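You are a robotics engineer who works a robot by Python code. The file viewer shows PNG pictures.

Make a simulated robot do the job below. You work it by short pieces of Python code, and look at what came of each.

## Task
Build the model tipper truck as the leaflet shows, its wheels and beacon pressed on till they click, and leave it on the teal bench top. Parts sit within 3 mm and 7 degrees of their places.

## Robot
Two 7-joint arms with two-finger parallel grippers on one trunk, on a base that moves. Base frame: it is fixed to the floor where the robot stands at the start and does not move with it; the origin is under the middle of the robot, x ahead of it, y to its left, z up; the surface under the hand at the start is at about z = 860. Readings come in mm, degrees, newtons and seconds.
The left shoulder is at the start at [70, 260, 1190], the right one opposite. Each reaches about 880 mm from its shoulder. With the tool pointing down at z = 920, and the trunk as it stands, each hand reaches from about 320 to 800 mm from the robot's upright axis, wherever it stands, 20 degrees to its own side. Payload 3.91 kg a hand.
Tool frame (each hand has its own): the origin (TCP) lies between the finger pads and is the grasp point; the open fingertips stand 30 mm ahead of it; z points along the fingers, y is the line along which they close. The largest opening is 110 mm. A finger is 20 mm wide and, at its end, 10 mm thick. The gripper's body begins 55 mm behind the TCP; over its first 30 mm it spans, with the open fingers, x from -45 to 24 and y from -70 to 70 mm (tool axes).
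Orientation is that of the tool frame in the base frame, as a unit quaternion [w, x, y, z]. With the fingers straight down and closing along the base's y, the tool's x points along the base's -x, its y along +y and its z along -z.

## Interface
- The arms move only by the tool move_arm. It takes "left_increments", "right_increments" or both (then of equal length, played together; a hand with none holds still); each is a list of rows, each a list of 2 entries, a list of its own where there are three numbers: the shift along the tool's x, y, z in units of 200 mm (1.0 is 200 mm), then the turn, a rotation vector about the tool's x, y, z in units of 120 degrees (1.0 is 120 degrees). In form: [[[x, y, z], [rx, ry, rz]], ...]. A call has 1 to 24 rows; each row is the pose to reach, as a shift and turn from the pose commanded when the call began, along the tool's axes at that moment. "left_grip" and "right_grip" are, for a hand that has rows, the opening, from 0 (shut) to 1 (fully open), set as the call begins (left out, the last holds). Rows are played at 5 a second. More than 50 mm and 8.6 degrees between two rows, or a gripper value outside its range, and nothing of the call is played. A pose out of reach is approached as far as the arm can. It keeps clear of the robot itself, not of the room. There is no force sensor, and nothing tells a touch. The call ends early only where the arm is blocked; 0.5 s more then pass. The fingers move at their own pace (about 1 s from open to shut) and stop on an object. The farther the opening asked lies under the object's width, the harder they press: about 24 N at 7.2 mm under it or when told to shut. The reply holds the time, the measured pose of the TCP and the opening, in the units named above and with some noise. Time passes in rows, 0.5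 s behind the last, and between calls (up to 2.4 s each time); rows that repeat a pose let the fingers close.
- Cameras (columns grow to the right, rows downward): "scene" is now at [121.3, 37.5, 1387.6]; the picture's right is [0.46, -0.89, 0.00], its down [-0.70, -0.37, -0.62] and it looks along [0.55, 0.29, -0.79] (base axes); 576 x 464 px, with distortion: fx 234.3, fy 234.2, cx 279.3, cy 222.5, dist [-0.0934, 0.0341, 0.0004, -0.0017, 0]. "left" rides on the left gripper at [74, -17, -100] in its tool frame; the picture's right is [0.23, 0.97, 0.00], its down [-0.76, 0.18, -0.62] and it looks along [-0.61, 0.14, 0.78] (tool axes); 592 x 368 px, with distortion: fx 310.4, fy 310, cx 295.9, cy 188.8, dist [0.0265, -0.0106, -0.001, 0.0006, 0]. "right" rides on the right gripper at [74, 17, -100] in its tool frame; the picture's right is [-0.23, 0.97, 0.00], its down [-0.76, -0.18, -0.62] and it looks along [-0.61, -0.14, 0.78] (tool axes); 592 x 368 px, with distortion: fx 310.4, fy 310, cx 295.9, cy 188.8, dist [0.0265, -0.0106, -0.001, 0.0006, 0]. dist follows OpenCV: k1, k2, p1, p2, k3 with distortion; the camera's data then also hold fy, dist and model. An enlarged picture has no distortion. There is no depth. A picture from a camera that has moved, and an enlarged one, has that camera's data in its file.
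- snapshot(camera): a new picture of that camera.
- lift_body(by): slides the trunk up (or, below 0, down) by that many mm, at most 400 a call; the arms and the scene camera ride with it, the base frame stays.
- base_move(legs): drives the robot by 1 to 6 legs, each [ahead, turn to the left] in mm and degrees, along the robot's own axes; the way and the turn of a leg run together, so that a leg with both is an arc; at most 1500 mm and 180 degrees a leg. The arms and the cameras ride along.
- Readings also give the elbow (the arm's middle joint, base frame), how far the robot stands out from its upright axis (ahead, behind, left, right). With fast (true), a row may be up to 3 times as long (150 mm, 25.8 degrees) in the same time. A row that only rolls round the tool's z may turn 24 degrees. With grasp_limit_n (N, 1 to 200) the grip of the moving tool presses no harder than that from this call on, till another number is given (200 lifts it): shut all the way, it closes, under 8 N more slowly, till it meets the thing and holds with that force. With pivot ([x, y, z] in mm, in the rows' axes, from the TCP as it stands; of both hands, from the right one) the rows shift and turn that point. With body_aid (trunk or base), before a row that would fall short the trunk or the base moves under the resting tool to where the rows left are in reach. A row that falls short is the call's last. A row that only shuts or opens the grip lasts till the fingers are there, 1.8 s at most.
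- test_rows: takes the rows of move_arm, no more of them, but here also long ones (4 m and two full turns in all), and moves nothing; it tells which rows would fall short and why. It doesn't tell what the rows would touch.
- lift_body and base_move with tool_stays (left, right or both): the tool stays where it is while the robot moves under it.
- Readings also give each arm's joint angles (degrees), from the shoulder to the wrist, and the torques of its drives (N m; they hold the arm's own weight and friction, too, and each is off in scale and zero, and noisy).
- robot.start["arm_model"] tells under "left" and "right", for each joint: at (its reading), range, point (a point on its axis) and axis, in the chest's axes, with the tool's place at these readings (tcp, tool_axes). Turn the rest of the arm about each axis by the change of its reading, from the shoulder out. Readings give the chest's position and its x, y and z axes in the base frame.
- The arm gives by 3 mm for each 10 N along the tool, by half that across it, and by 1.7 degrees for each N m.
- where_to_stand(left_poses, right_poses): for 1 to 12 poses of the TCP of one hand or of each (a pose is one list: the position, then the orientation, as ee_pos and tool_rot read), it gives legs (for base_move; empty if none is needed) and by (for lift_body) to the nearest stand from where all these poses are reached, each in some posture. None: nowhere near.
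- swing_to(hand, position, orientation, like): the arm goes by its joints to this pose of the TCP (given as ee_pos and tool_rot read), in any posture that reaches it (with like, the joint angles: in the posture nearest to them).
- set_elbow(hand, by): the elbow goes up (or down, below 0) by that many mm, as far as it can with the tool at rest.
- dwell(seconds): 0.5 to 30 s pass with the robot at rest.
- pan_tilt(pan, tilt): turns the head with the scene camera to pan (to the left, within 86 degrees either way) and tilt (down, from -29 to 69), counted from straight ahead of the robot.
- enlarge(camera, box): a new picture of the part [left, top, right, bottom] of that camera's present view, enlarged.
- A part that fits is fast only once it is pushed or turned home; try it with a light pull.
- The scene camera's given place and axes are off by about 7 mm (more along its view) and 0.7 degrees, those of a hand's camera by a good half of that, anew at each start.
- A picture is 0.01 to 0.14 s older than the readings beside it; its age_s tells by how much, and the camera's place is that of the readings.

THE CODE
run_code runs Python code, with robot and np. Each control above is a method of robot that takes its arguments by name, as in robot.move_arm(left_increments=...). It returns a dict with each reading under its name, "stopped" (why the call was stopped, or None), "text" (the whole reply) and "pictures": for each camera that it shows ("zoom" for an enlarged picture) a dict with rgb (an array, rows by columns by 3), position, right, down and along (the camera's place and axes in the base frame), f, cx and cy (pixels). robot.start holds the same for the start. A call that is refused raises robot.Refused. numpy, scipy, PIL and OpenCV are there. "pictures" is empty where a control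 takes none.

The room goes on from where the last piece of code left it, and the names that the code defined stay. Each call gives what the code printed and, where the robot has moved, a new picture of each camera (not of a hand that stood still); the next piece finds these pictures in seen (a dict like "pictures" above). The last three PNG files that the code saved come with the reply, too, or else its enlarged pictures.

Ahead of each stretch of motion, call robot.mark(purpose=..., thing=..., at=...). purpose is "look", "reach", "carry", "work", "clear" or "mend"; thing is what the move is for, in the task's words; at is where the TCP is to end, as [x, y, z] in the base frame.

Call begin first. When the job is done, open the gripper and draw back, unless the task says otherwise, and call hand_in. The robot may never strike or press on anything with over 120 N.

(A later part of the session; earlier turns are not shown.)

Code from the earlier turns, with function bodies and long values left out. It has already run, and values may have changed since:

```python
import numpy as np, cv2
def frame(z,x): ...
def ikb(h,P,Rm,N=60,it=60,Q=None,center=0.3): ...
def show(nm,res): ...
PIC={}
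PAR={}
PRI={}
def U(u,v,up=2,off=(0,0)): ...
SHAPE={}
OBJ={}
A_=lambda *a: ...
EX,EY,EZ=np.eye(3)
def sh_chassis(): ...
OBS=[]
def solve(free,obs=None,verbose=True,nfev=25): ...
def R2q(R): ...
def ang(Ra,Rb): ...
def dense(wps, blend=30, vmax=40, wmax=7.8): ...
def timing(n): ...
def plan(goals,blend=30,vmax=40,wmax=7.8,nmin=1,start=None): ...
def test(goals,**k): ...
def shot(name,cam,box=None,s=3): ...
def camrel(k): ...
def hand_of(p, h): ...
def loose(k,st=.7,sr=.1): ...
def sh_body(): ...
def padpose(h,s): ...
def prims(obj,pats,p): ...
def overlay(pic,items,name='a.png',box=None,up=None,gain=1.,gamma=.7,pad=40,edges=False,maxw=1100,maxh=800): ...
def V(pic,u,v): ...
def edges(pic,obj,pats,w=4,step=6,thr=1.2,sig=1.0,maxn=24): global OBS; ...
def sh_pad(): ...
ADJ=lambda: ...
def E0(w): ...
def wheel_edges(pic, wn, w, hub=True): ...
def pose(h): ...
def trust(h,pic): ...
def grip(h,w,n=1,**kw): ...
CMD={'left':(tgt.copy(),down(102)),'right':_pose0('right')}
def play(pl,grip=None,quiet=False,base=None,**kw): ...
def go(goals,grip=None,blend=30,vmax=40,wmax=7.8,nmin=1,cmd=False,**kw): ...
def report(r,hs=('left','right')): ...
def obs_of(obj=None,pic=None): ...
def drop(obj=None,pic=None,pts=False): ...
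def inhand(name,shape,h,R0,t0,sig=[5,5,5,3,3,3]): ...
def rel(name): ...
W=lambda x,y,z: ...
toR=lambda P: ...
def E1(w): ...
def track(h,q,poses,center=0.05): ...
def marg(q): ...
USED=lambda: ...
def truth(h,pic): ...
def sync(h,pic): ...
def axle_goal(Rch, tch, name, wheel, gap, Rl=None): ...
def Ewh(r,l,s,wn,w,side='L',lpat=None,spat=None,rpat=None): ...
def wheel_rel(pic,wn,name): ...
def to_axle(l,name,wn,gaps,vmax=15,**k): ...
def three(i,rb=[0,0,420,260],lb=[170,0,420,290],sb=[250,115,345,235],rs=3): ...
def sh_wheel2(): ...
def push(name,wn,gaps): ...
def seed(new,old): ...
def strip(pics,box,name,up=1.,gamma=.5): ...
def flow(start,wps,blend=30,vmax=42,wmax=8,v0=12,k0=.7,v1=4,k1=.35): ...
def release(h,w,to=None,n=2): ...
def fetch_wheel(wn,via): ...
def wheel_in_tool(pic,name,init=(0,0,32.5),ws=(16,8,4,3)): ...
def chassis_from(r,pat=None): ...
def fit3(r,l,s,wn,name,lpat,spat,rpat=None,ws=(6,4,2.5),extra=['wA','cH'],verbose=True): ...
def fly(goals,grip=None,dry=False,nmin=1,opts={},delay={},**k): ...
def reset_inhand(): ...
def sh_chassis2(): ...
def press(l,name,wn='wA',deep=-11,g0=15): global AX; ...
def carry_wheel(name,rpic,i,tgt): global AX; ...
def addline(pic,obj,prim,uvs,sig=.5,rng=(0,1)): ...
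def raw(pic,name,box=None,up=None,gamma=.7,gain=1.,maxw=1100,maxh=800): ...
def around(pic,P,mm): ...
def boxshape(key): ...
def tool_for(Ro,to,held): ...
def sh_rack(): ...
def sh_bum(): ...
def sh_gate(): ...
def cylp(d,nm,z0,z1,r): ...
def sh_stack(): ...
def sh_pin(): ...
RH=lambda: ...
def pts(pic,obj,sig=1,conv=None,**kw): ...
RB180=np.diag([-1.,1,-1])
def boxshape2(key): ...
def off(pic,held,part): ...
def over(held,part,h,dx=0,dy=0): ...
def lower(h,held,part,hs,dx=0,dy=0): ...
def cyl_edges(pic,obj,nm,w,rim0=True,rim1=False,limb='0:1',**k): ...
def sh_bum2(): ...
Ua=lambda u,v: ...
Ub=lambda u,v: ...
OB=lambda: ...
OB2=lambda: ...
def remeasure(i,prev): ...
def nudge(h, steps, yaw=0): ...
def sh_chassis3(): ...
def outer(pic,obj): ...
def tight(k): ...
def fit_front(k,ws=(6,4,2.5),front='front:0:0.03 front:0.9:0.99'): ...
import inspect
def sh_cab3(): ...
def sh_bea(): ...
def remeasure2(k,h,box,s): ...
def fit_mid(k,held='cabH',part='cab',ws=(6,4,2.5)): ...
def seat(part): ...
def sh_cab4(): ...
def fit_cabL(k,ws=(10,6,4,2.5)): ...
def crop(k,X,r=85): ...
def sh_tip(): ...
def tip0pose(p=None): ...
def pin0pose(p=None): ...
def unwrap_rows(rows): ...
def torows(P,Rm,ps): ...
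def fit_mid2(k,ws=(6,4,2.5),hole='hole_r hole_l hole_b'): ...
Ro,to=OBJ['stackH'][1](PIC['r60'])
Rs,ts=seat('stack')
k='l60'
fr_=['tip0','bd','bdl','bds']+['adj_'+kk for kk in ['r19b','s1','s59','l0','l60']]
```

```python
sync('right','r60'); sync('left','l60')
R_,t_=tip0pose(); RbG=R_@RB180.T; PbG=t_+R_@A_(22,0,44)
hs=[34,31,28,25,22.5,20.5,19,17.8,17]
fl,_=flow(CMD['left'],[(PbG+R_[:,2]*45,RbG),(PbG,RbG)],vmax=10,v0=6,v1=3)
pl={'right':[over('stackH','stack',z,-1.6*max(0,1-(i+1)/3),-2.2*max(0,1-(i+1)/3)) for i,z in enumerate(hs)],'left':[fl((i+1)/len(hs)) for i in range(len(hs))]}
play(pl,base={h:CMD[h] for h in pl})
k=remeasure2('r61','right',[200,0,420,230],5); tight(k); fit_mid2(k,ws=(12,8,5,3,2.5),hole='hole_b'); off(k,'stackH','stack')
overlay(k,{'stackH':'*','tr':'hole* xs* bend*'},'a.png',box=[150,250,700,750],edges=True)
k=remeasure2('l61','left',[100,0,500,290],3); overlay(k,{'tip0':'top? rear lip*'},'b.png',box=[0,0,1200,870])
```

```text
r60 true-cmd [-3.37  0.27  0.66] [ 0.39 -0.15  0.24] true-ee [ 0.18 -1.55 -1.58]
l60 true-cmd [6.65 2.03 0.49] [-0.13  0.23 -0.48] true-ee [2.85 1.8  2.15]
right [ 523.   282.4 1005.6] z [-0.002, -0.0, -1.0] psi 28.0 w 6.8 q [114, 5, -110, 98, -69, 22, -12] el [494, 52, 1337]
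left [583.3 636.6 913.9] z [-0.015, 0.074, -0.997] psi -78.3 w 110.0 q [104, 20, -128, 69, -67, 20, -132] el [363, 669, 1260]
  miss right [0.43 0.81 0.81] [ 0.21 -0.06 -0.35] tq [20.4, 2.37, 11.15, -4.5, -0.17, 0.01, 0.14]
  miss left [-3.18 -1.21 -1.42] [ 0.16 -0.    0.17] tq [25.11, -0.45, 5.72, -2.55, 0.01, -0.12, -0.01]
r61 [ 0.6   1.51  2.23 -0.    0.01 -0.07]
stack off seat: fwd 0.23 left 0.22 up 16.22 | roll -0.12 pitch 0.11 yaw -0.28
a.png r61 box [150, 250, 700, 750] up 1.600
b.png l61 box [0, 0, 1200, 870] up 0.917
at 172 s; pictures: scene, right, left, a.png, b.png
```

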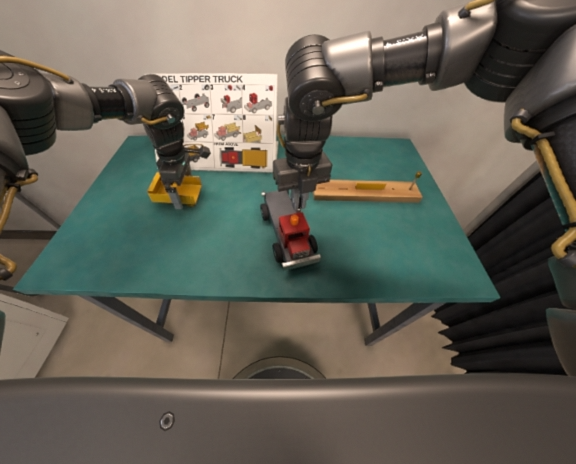

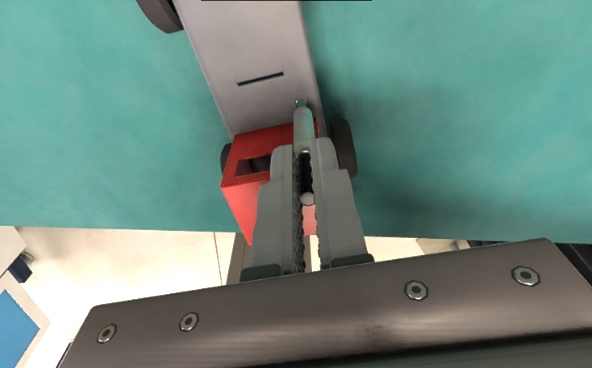

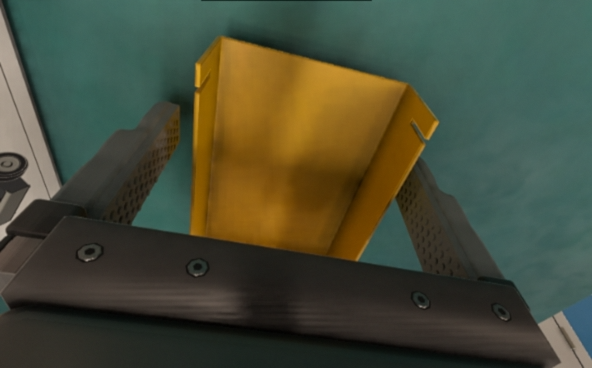

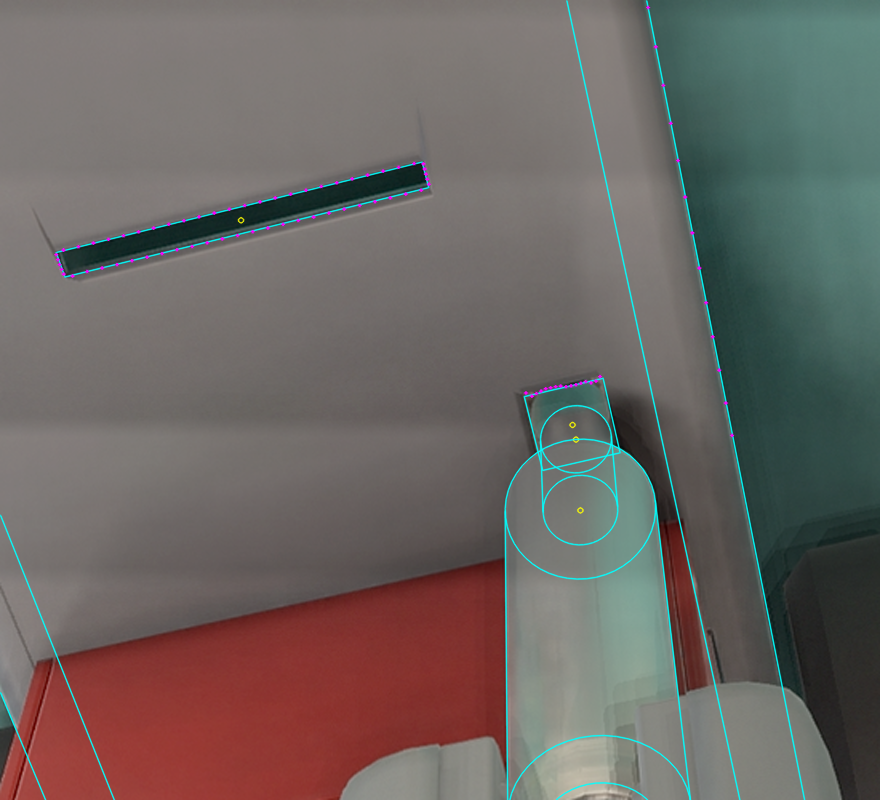

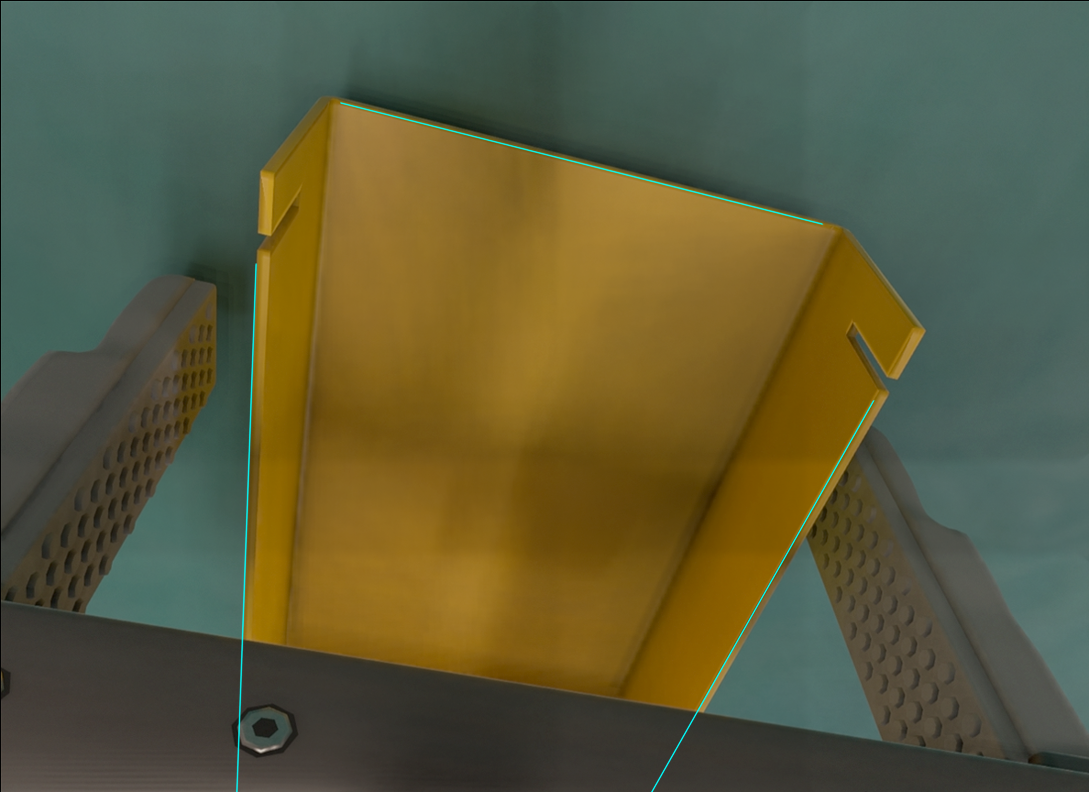

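```python
P,Rm=CMD['right']; Rtr=OBJ['tr'][1]()[0]
steps=[(-0.1,-0.1,-0.8),(-0.15,-0.15,-1.6),(-0.15,-0.15,-2.4),(-0.15,-0.15,-3.3),(-0.15,-0.15,-4.3),(-0.15,-0.15,-5.5)]
pl={'right':[(P+Rtr@A_(*s),Rm) for s in steps],'left':[CMD['left']]*len(steps)}
play(pl,{'left':0},base={h:CMD[h] for h in pl})
k=remeasure2('r62','right',[200,0,420,230],5); tight(k); fit_mid2(k,ws=(14,10,7,5,3,2.5),hole=''); off(k,'stackH','stack')
overlay(k,{'stackH':'*','tr':'hole* xs* bend*'},'a.png',box=[150,250,700,750],edges=True)
k=remeasure2('l62','left',[160,0,480,280],3.5); raw(k,'b.png',gamma=.7)
```

```text
right [ 523.3  281.2 1000.3] z [0.0, 0.0, -1.0] psi 28.1 w 6.8 q [114, 5, -111, 98, -68, 21, -12] el [498, 48, 1332]
left [582.8 636.8 914.4] z [-0.013, 0.075, -0.997] psi -78.9 w 83.2 q [104, 20, -128, 70, -67, 20, -132] el [362, 668, 1256]
  miss right [ 0.67 -0.59  1.01] [ 0.24 -0.17 -0.24] tq [19.95, 2.66, 10.9, -3.9, -0.56, -0.08, 0.13]
  miss left [-3.68 -1.01 -0.92] [ 0.24 -0.06 -0.41] tq [24.51, -0.61, 5.24, -2.92, -0.16, 0.06, -0.07]
r62 [-0.56  2.33  2.33 -0.    0.01 -0.1 ]
stack off seat: fwd -0.14 left 0.35 up 11.66 | roll -0.39 pitch 0.24 yaw -0.26
a.png r62 box [150, 250, 700, 750] up 1.600
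b.png l62 box [0, 0, 1111, 972] up 0.823
at 175 s; pictures: scene, right, left, a.png, b.png
```

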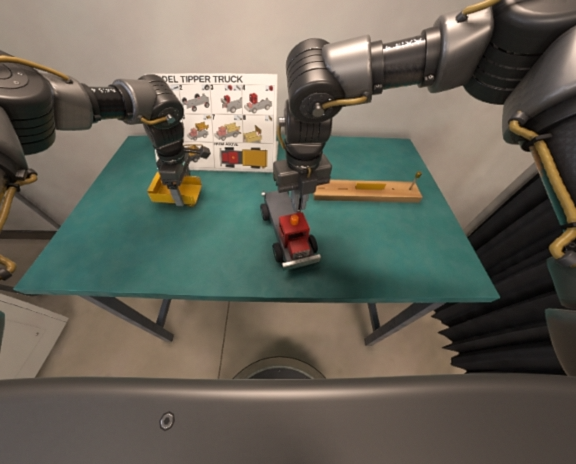

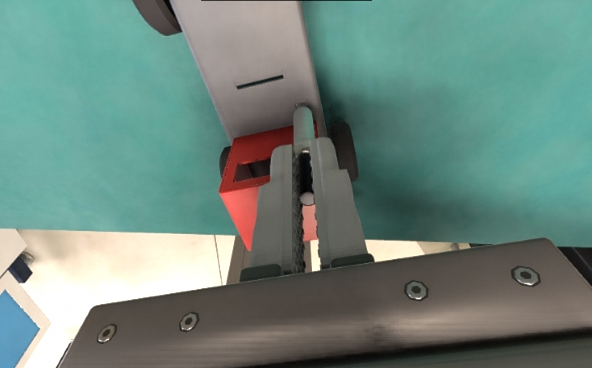

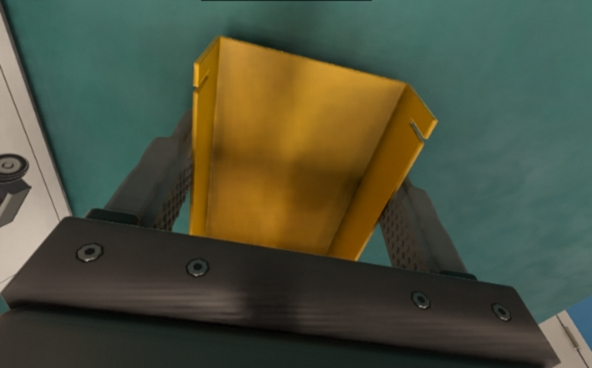

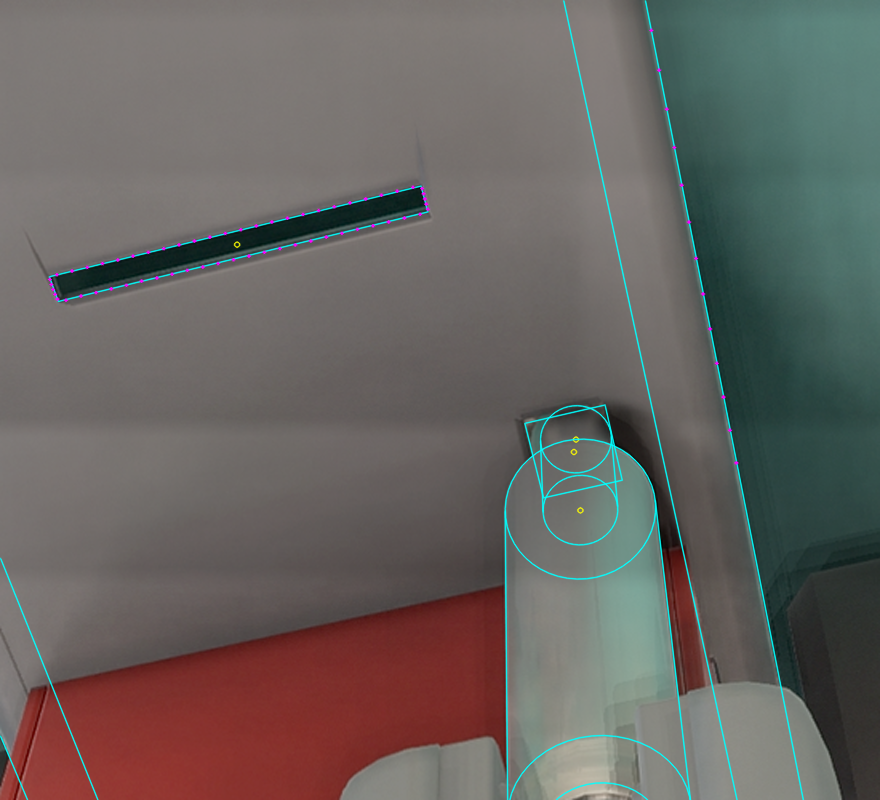

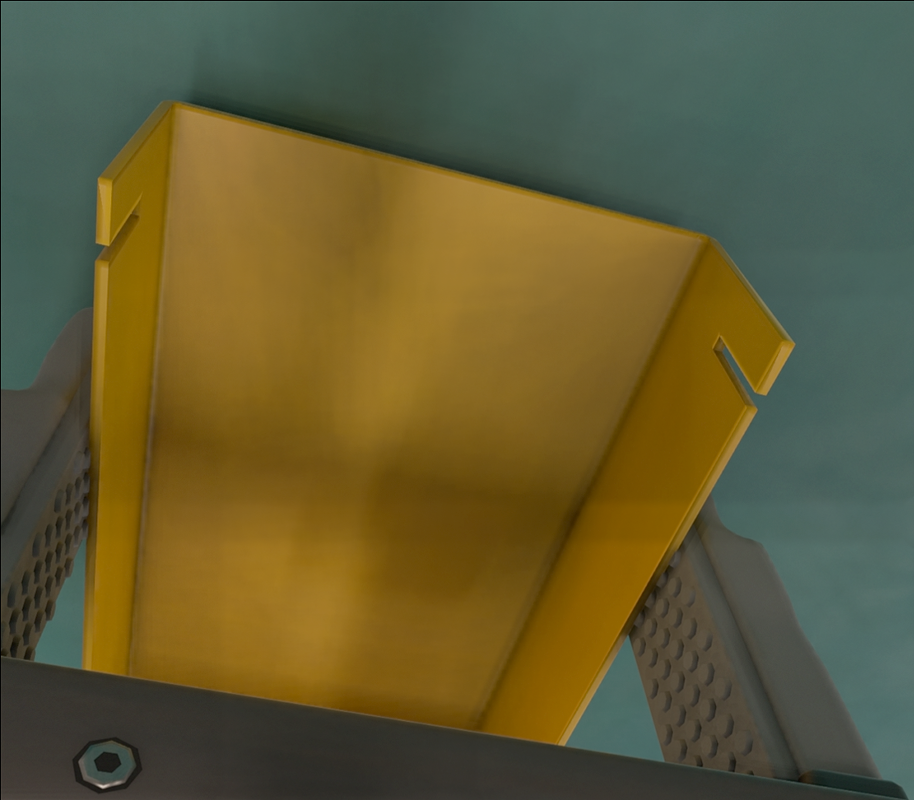

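```python
nudge('right',[(0,-0.15,-1.2),(0,-0.3,-2.8),(0,-0.3,-4.6),(0,-0.3,-6.6),(0,-0.3,-8.6),(0,-0.3,-10.3),(0,-0.3,-11.5),(0,-0.3,-12.3)])
k=remeasure2('r63','right',[200,0,420,230],5); tight(k); fit_mid2(k,ws=(14,10,7,5,3,2.5),hole=''); 
for w in (6,3):
    cyl_edges(k,'stackH','muf',w,limb='0.02:0.6'); solve(['stackH'],obs_of('stackH',k),False)
off(k,'stackH','stack')
overlay(k,{'stackH':'muf*','tr':'hole* xs* bend*'},'a.png',box=[150,250,700,750],edges=True)
shot('s63','scene',[272,175,332,245],6); raw('s63','c.png',gamma=.7)
```

```text
right [523.  283.5 987.8] z [0.001, -0.006, -1.0] psi 28.1 w 6.8 q [113, 4, -111, 98, -68, 20, -12] el [501, 58, 1324]
  miss right [0.51 1.45 0.81] [-0.09 -0.26 -0.24] tq [21.56, 2.0, 10.64, -4.36, -0.22, -0.05, 0.11]
r63 [-1.55  2.34  0.78  0.    0.   -0.05]
stack off seat: fwd -0.35 left -0.05 up 0.89 | roll 0.12 pitch 0.01 yaw -0.33
a.png r63 box [150, 250, 700, 750] up 1.600
c.png s63 box [0, 0, 586, 469] up 1.706
at 177 s; pictures: scene, right, a.png, c.png
```

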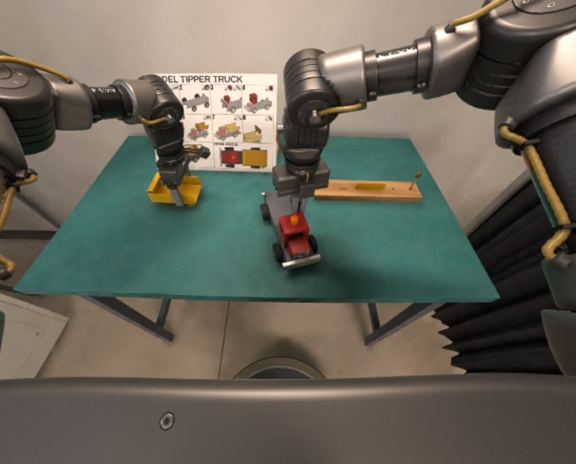

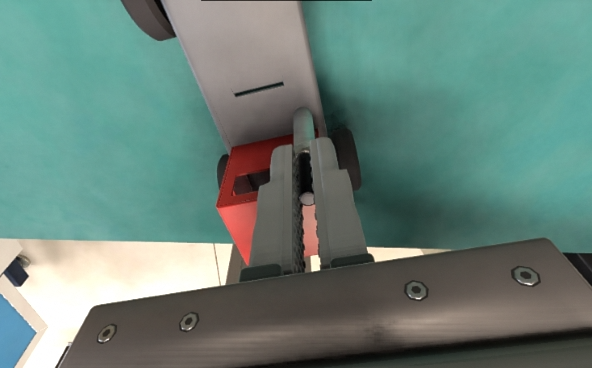

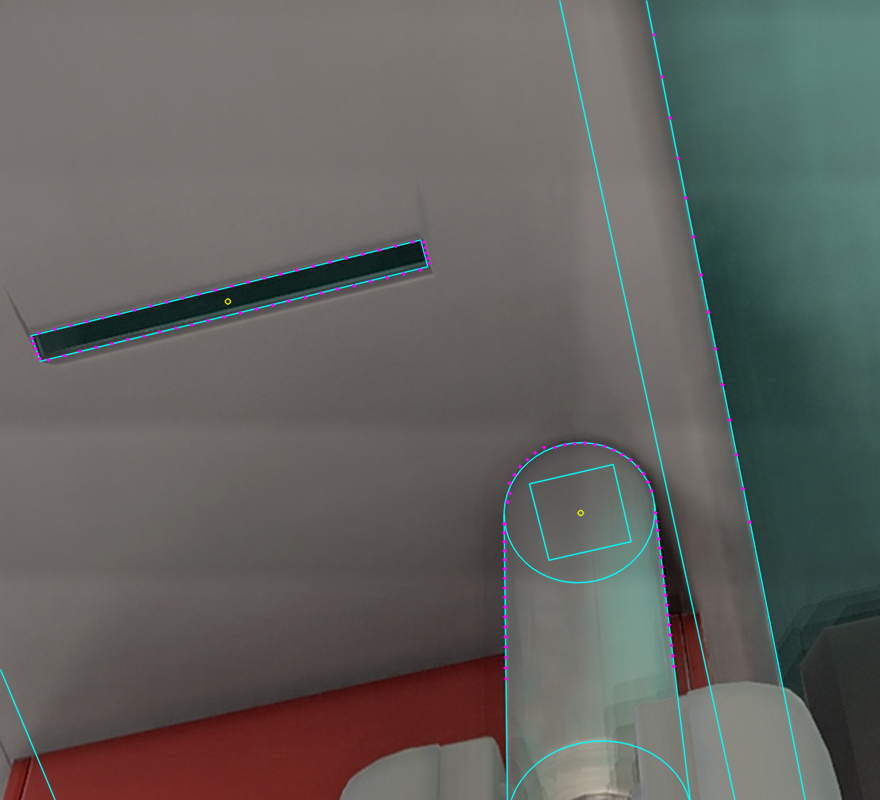

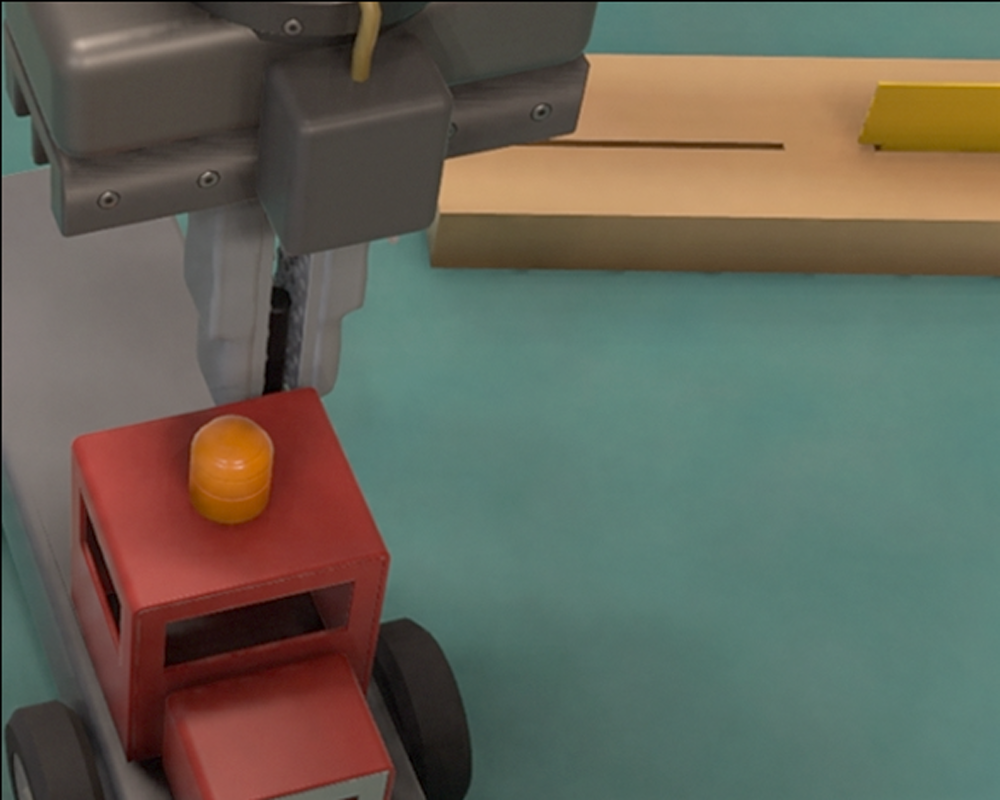

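```python
sync('right','r63')
P,Rm=CMD['right']
robot.mark(purpose='clear',thing='exhaust stack',at=[float(P[0]),float(P[1]),float(P[2]+45)])
release('right',36,to=(P,Rm),n=1)
k='l62'; inhand('tipH','tip','left',RB180,[22,0,44],[3,.5,3,.3,.7,.3]); drop('tipH')
pts(k,'tipH',1.2,rtR=(98,178),rtL=(796,344),rbR=(165,99),rbL=(713,238),islotL=(717,340))
solve(['tipH'],obs_of('tipH',k),False)
for w in (4,2.5):
    edges(k,'tipH','topR:0:0.55 topL:0:0.5 rear vrL vrR',w); solve(['tipH','bd','bds'],obs_of('tipH',k)+obs_of('tip0'),w<3)
overlay(k,{'tipH':'top? itop? rear irear *slot* vr?'},'a.png',edges=True,box=[0,0,1111,972])
AL=np.radians(40); d_t=A_(-np.cos(AL),0,np.sin(AL)); up_t=A_(-np.sin(AL),0,-np.cos(AL)); o_t=A_(-10,0,30)+2*d_t+1*up_t; print(o_t)
Rp,tp=pin0pose()
def pinpick(psi):
    u=A_(np.cos(np.radians(psi)),np.sin(np.radians(psi)),0); Rt=frame(u*np.cos(AL)-EZ*np.sin(AL),u*np.sin(AL)+EZ*np.cos(AL)); return tp-Rt@o_t,Rt
Rtr,ttr=OBJ['tr'][1](); dT=-Rtr[:,1]; Hinge=ttr+Rtr@A_(PAR['ch_lug'][0],35,PAR['ch_lug'][1])
RtI=frame(dT*np.sin(AL)-EZ*np.cos(AL),-dT*np.cos(AL)-EZ*np.sin(AL)); PtI=Hinge-RtI@o_t
print(RtI@d_t,dT,PtI,toR(PtI),toR(PtI-dT*100))
for psi in (28,0,-30,-61.6):
    Pp,Rp_=pinpick(psi); print(psi,Pp,round(ang(Rm,Rp_)),round(ang(Rp_,RtI)))
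    fly({'right':[(P+A_(0,0,50),Rm),(Pp-Rp_[:,2]*45,Rp_),(Pp,Rp_),(Pp+A_(0,0,50),Rp_),(PtI-dT*110+A_(0,0,10),RtI),(PtI,RtI)]},dry=True)
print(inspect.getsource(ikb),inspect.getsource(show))
```

```text
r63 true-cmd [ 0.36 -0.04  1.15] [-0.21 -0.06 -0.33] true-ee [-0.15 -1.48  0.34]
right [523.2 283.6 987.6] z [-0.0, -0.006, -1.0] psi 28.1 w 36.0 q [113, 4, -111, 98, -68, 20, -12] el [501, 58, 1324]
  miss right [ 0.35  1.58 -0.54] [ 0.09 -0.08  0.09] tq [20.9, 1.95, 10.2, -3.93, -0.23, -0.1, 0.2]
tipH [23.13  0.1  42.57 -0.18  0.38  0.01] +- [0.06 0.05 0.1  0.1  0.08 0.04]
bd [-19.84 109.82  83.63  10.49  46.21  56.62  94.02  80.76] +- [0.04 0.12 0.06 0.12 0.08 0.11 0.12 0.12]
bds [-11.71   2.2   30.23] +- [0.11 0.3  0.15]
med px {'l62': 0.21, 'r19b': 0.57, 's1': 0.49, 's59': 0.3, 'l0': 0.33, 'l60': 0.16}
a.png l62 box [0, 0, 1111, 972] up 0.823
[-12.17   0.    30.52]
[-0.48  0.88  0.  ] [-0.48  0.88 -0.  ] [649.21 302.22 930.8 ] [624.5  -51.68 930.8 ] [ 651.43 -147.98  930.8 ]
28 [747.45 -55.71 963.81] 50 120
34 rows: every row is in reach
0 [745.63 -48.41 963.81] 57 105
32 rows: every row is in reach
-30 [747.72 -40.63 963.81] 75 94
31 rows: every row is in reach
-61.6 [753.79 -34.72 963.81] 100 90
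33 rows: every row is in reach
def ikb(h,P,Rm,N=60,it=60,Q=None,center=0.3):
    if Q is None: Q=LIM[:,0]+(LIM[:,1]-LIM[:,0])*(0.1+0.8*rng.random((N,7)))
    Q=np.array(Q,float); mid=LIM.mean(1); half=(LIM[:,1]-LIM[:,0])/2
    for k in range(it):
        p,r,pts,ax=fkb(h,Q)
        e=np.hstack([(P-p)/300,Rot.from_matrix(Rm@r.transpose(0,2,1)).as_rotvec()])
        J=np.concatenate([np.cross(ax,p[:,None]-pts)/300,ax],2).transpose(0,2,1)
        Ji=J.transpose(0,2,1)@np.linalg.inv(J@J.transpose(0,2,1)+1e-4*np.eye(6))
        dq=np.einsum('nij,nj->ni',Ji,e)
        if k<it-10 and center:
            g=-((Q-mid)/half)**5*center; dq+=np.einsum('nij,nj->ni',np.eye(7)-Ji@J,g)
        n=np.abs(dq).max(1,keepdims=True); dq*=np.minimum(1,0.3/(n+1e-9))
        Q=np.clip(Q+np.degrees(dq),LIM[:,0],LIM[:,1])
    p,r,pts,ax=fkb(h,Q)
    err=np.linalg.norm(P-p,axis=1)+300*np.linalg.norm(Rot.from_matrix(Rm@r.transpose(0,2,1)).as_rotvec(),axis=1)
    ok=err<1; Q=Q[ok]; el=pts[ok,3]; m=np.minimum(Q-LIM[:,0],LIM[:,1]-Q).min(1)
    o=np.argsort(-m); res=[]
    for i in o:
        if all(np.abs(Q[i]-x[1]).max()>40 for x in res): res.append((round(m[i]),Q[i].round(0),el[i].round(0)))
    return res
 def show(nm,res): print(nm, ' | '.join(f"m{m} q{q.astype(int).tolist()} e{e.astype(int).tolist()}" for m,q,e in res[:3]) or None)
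at 178 s; pictures: scene, right, a.png
```

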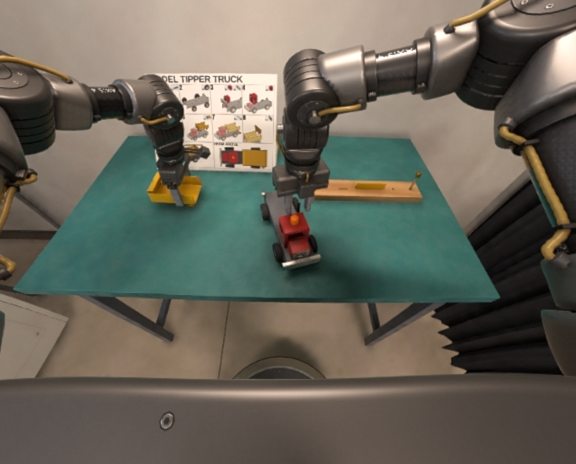

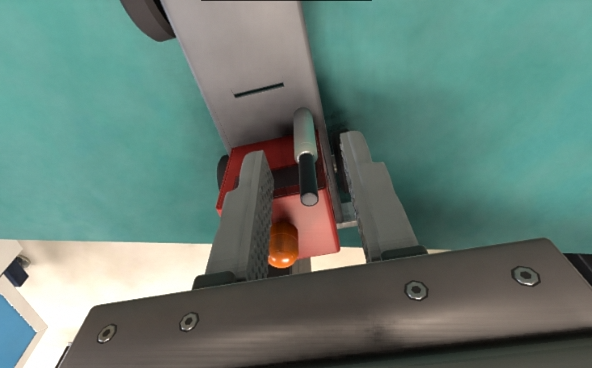

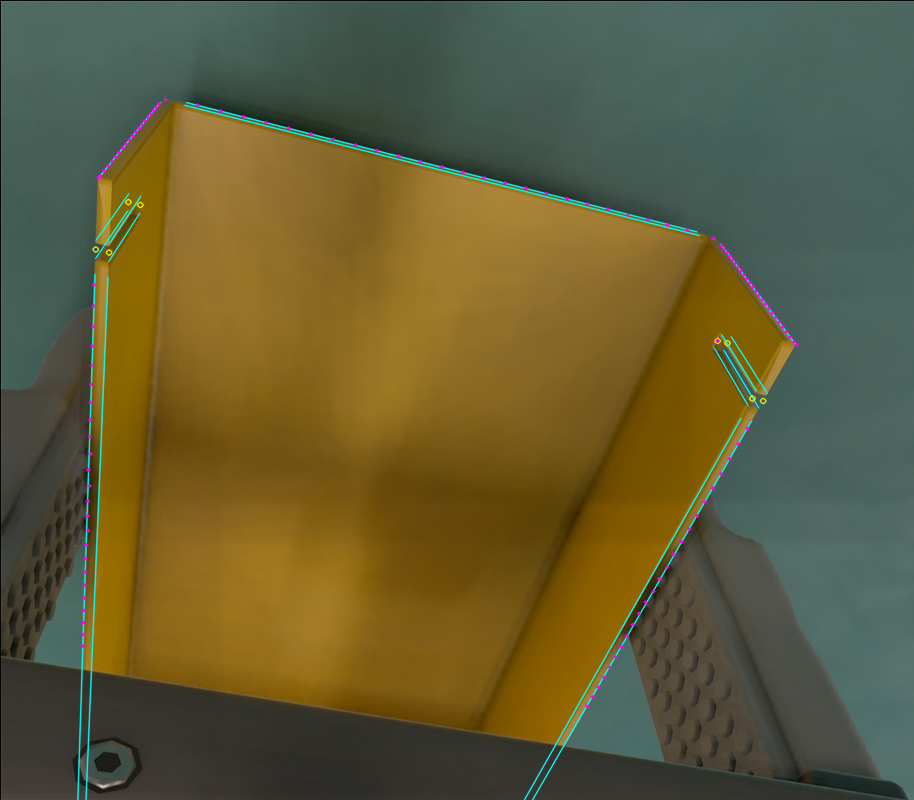

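```python
_seat3=seat
def seat(part):
    R_,t_=OBJ['tr'][1]()
    if part=='tip': return R_,t_+R_@A_(PAR['ch_lug'][0],0,PAR['ch_lug'][1])
    return _seat3(part)
Pp,Rp_=pinpick(0)
P,Rm=CMD['right']; PL,RL=CMD['left']
Ph,Rh=over('tipH','tip',34,-8,0)
robot.mark(purpose='carry',thing='tipper body',at=[float(x) for x in over('tipH','tip',0)[0]])
fly({'right':[(P+A_(0,0,2)-Rtr[:,0]*2,Rm),(P+A_(0,0,55)-Rtr[:,0]*4,Rm),(Pp-Rp_[:,2]*75+A_(0,0,10),Rp_),(Pp-Rp_[:,2]*42,Rp_)],
     'left':[(PL+A_(0,0,70),RL),(Ph+Rtr@A_(-25,-70,22),Rh),(Ph+Rtr@A_(-8,0,8),Rh),(Ph,Rh)]},opts={'right':dict(v0=8,blend=25),'left':dict(v0=8,k0=.5,blend=35,wmax=7)})
k=remeasure2('l64','left',[160,0,480,280],3.5); overlay(k,{'tipH':'top? rear vr?','tr':'rear lug[tfb]o? top?'},'a.png',box=[0,0,1111,972])
k='r64'; shot(k,'right',[230,40,380,210],6); loose(k,1,.1); overlay(k,{'pin0':'*'},'b.png',pad=150)
shot('s64','scene',[245,160,325,245],6); loose('s64',2,.2); PIC['s64']['with_left']='l64'; overlay('s64',{'tipH':'top? lip* vf? front','cabS':'top?','tr':'bend*'},'c.png')
```

```text
24 rows: every row is in reach
right [713.1 -47.5 991.7] z [0.764, 0.001, -0.645] psi 0.6 w 36.0 q [111, 56, -123, 115, -50, -42, -29] el [439, -265, 1257]
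left [603.6 349.2 990.1] z [-0.013, 0.001, -1.0] psi 28.0 w 83.2 q [110, -8, -118, 63, -71, 32, -3] el [400, 480, 1298]
  miss right [-0.36  0.91  0.9 ] [-0.25  0.2   0.26] tq [17.47, -4.04, 11.32, -3.4, 0.49, -0.62, 0.07]
  miss left [-2.18 -2.19 -1.87] [ 0.07  0.31 -0.36] tq [24.92, 3.26, 5.21, -3.68, 0.0, 0.03, -0.04]
a.png l64 box [0, 0, 1111, 972] up 0.823
b.png r64 box [213, 352, 691, 966] up 1.303
c.png s64 box [46, 0, 468, 515] up 1.553
at 184 s; pictures: scene, right, left, a.png, b.png, c.png
```

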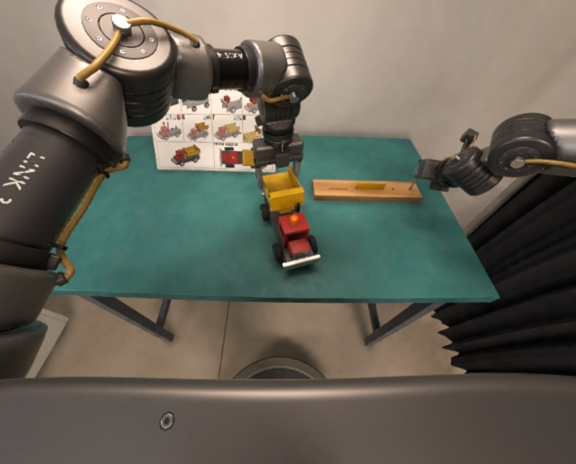

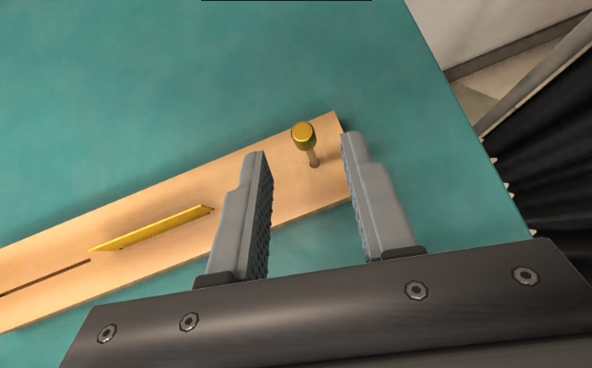

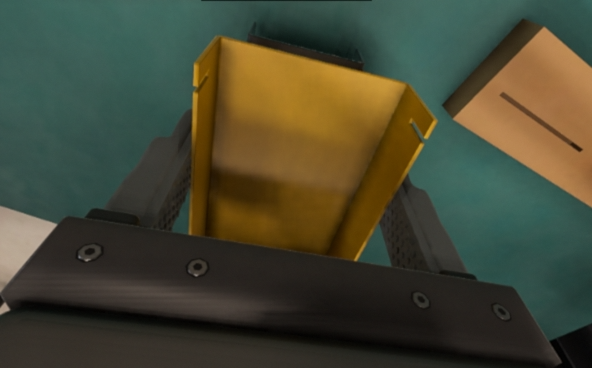

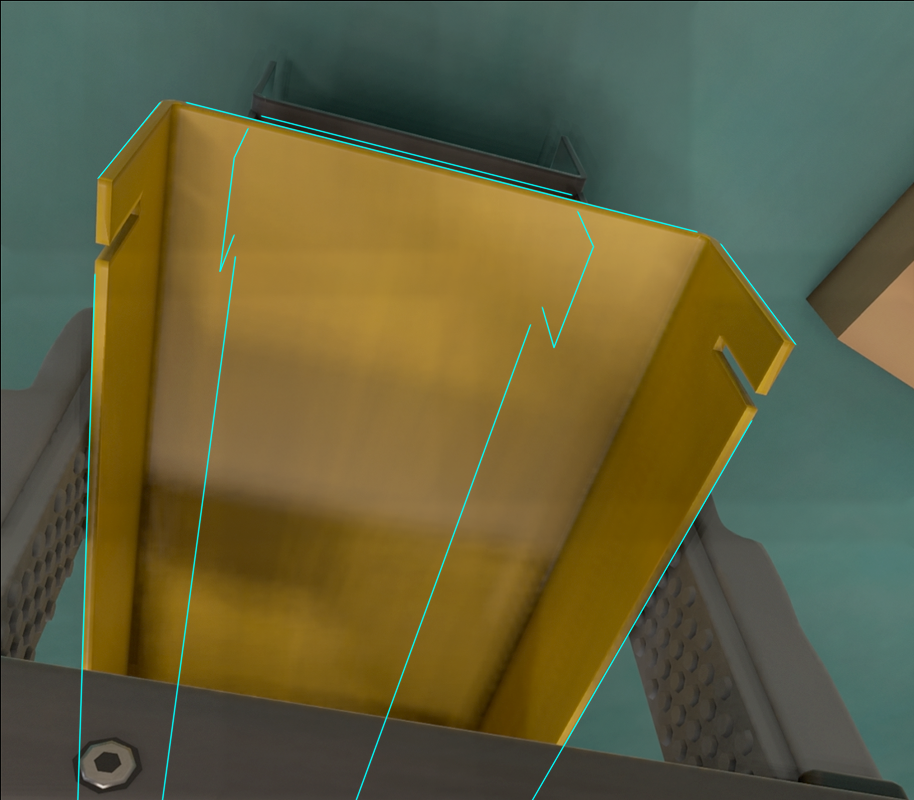

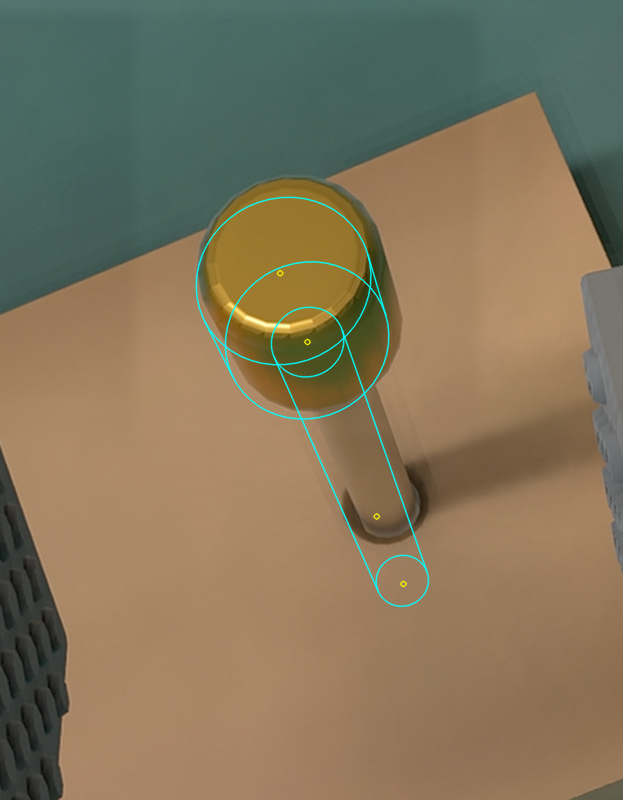

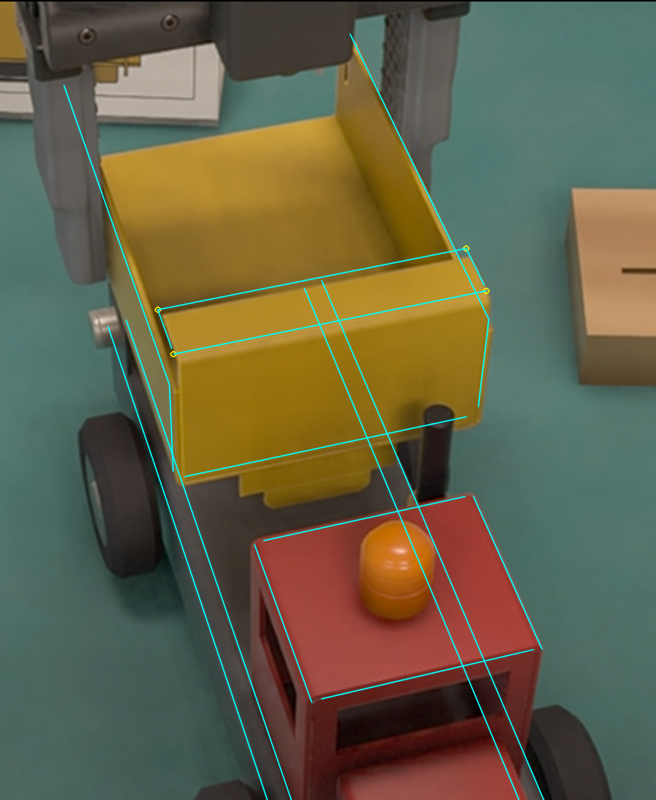

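```python
shot('l64z','left',[235,10,385,90],6); PIC['l64z']['adj']='adj_l64'
raw('l64z','a.png',gamma=.45)
k='r64'; drop(pic=k)
pts(k,'pin0',1.,top=(286,255),rack=(385,502))
PRI['adj_r64']=(np.zeros(6),A_(.3,.3,1,.1,.1,.1))
for kk in ['r53','r54','r59']: PRI['adj_'+kk]=(np.zeros(6),A_(3,3,2,.15,.15,.15))
fr_=['stack0','pin0','stackT','pinT','zr','pin_h','pin','adj_s59r','adj_r59','adj_r54','adj_r53','adj_r64']
PRI['pin']=(A_(7,16,3,82),A_(.3,1,.05,9)); PAR['pin'][0]=7
OBS[:]=[o for o in OBS if not(o['obj']=='pin0' and o['prim'].startswith('head'))]
solve(fr_,obs_of('pin0 stack0'),False)
for w in (5,3):
    cyl_edges(k,'pin0','head',w,rim1=True); cyl_edges('r59','pin0','head',w,rim1=True); cyl_edges('s59r','pin0','head',w*.5); solve(fr_,obs_of('pin0 stack0'),w==3)
overlay(k,{'pin0':'*'},'b.png',pad=50,edges=True)
raw('s64','c.png',box=[46,0,468,515],gamma=.6)
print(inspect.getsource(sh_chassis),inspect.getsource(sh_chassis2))
```

```text
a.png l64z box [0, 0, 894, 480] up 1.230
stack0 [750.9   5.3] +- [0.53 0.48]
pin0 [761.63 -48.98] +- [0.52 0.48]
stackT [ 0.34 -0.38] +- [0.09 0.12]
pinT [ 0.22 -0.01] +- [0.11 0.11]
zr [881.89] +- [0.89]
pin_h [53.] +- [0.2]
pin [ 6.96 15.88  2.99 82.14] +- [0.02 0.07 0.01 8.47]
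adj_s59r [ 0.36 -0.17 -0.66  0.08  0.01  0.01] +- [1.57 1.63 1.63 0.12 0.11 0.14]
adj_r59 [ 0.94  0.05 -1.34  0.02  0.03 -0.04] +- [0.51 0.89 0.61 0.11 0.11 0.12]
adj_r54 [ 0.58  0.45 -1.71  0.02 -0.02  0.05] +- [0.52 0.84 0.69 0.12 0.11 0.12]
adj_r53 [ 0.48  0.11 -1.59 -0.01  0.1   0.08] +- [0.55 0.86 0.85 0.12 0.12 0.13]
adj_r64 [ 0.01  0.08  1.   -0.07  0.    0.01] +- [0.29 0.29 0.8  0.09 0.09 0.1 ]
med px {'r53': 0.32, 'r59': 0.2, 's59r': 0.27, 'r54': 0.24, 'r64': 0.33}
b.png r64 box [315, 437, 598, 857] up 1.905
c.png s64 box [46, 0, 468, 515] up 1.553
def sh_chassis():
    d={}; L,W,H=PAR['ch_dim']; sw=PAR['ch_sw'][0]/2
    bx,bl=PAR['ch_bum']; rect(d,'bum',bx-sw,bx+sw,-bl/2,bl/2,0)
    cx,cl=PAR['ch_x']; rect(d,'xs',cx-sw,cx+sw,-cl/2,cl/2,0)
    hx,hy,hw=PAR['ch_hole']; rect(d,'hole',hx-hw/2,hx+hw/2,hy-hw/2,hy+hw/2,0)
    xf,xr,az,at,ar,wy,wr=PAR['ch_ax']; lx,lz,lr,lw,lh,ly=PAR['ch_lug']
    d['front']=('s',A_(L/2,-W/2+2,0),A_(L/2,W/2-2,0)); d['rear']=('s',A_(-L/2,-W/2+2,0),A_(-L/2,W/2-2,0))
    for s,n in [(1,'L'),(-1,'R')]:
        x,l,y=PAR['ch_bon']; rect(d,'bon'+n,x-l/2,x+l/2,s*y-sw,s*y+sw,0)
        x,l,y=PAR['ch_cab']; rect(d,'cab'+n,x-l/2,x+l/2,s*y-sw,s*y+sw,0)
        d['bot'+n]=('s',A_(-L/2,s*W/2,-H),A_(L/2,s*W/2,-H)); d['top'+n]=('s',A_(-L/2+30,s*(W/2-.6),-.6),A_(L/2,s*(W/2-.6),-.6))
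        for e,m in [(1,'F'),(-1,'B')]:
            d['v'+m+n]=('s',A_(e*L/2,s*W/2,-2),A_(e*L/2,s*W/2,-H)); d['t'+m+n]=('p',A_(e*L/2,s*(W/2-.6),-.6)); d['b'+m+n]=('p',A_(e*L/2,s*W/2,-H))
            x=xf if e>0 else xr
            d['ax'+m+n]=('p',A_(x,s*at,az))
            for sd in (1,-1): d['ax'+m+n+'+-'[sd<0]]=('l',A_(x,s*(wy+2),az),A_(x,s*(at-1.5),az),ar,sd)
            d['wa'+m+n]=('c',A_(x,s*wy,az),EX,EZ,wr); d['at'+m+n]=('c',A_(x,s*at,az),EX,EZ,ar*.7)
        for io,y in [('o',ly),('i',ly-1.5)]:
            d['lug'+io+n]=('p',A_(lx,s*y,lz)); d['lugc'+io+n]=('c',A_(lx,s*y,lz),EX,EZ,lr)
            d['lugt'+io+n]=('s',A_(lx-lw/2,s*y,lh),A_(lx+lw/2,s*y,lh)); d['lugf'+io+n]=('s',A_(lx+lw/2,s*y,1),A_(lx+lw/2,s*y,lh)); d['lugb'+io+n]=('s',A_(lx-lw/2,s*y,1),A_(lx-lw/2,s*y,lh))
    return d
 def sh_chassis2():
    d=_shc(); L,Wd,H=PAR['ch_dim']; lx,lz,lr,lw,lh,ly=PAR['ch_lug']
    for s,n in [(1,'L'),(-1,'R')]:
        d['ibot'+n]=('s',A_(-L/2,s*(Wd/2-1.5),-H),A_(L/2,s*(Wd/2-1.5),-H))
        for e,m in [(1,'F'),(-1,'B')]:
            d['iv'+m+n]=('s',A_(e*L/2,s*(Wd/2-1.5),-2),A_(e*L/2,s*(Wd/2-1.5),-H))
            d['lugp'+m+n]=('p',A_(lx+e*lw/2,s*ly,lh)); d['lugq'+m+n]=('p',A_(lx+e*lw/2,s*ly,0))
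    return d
at 184 s; pictures: a.png, b.png, c.png
```

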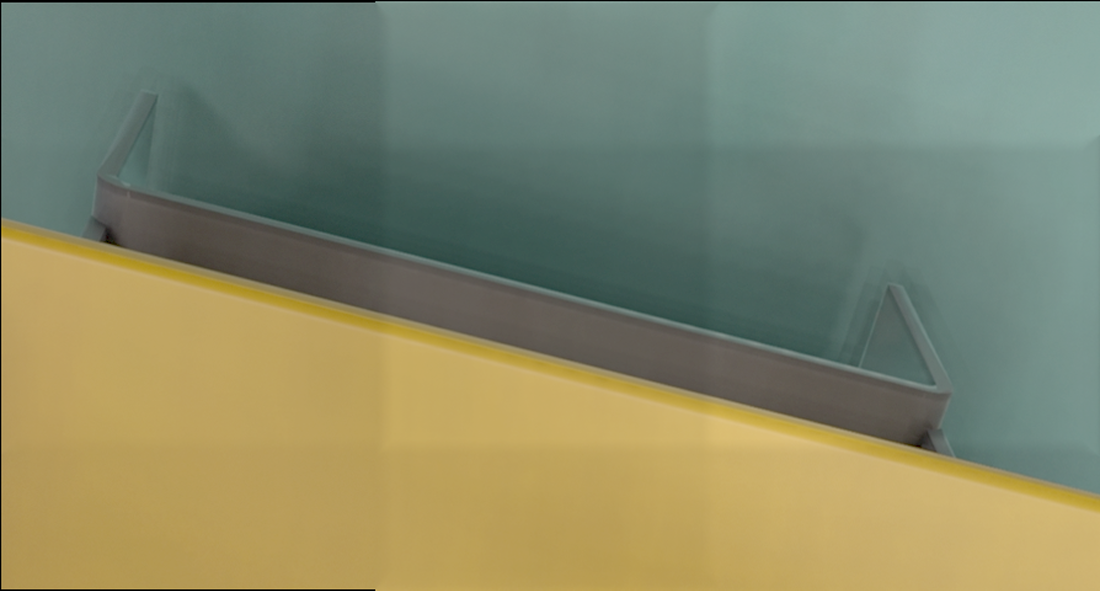

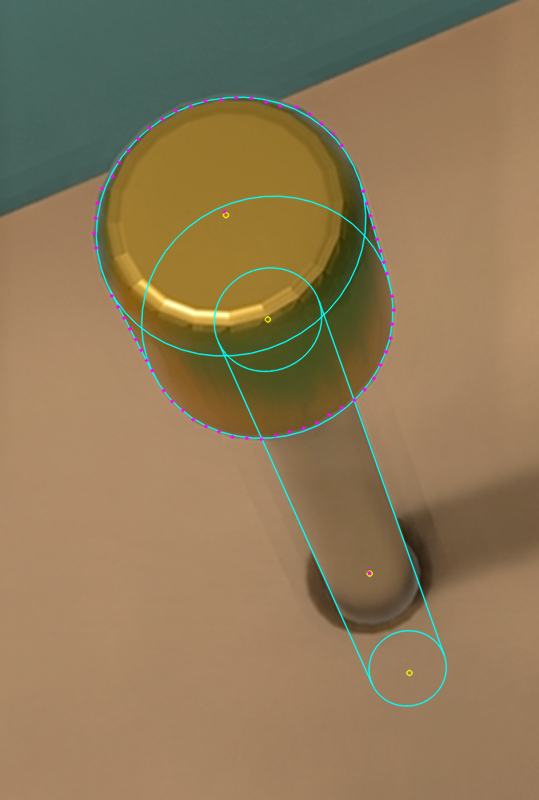

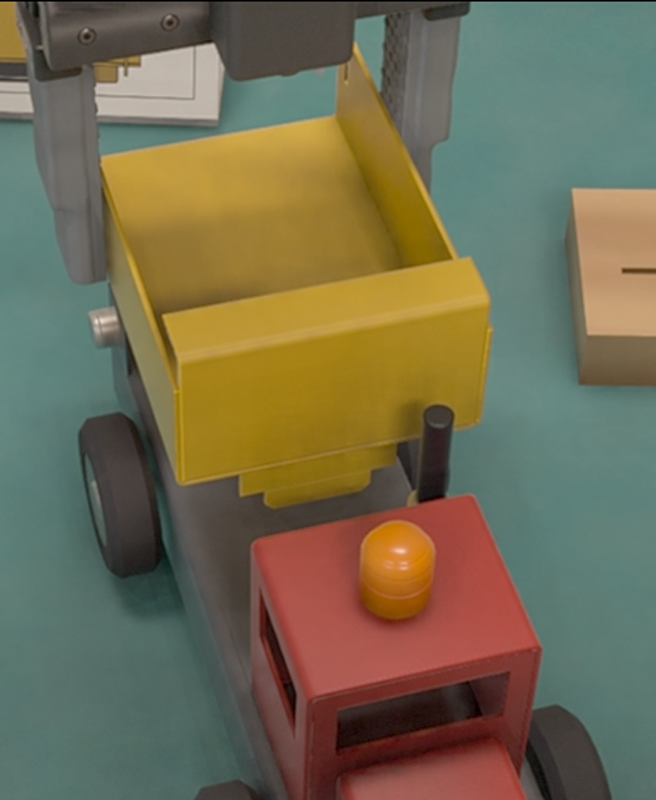

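```python
_shc3=SHAPE['chassis']
def sh_chassis4():
    d=_shc3(); L,Wd,H=PAR['ch_dim']; d['rearlo']=('s',A_(-L/2,-Wd/2+4,-1.5),A_(-L/2,Wd/2-4,-1.5)); return d
SHAPE['chassis']=sh_chassis4
k='l64z'; drop(pic='l64 l64z'); tight('l64')
pts(k,'tr',1.5,bBR=(143,92),bBL=(903,285),lugqBR=(92,214),lugqBL=(941,428))
solve(['adj_l64'],obs_of(pic=k))
def fit_rear(k,adj,ws=(5,3),v='vB?:0.05:0.9'):
    for w in ws:
        edges(k,'tr','rearlo '+v,w); solve([adj],obs_of('tr',k),False)
    print(k,PAR[adj])
fit_rear(k,'adj_l64')
drop('tipH','l64')
for w in (4,2.5):
    edges('l64','tipH','topR:0:0.55 topL:0:0.5 rear vrL vrR',w); solve(['tipH'],obs_of('tipH','l64'),False)
print(PAR['tipH']); off('l64','tipH','tip')
overlay(k,{'tr':'rear* vB? ivB? lugb*'},'a.png',box=[0,0,894,480],edges=True,gamma=.45)
```

```text
adj_l64 [ 2.74  1.95  0.21  0.01 -0.   -0.09] +- [0.22 0.24 0.42 0.04 0.04 0.1 ]
med px {'l64z': 2.24}
l64z [ 2.67  1.58  1.04  0.01  0.01 -0.16]
[23.15  0.02 42.57 -0.09  0.33  0.05]
tip off seat: fwd -4.43 left 0.11 up 32.80 | roll -0.44 pitch -0.32 yaw -0.39
a.png l64z box [0, 0, 894, 480] up 1.230
at 184 s; pictures: a.png
```

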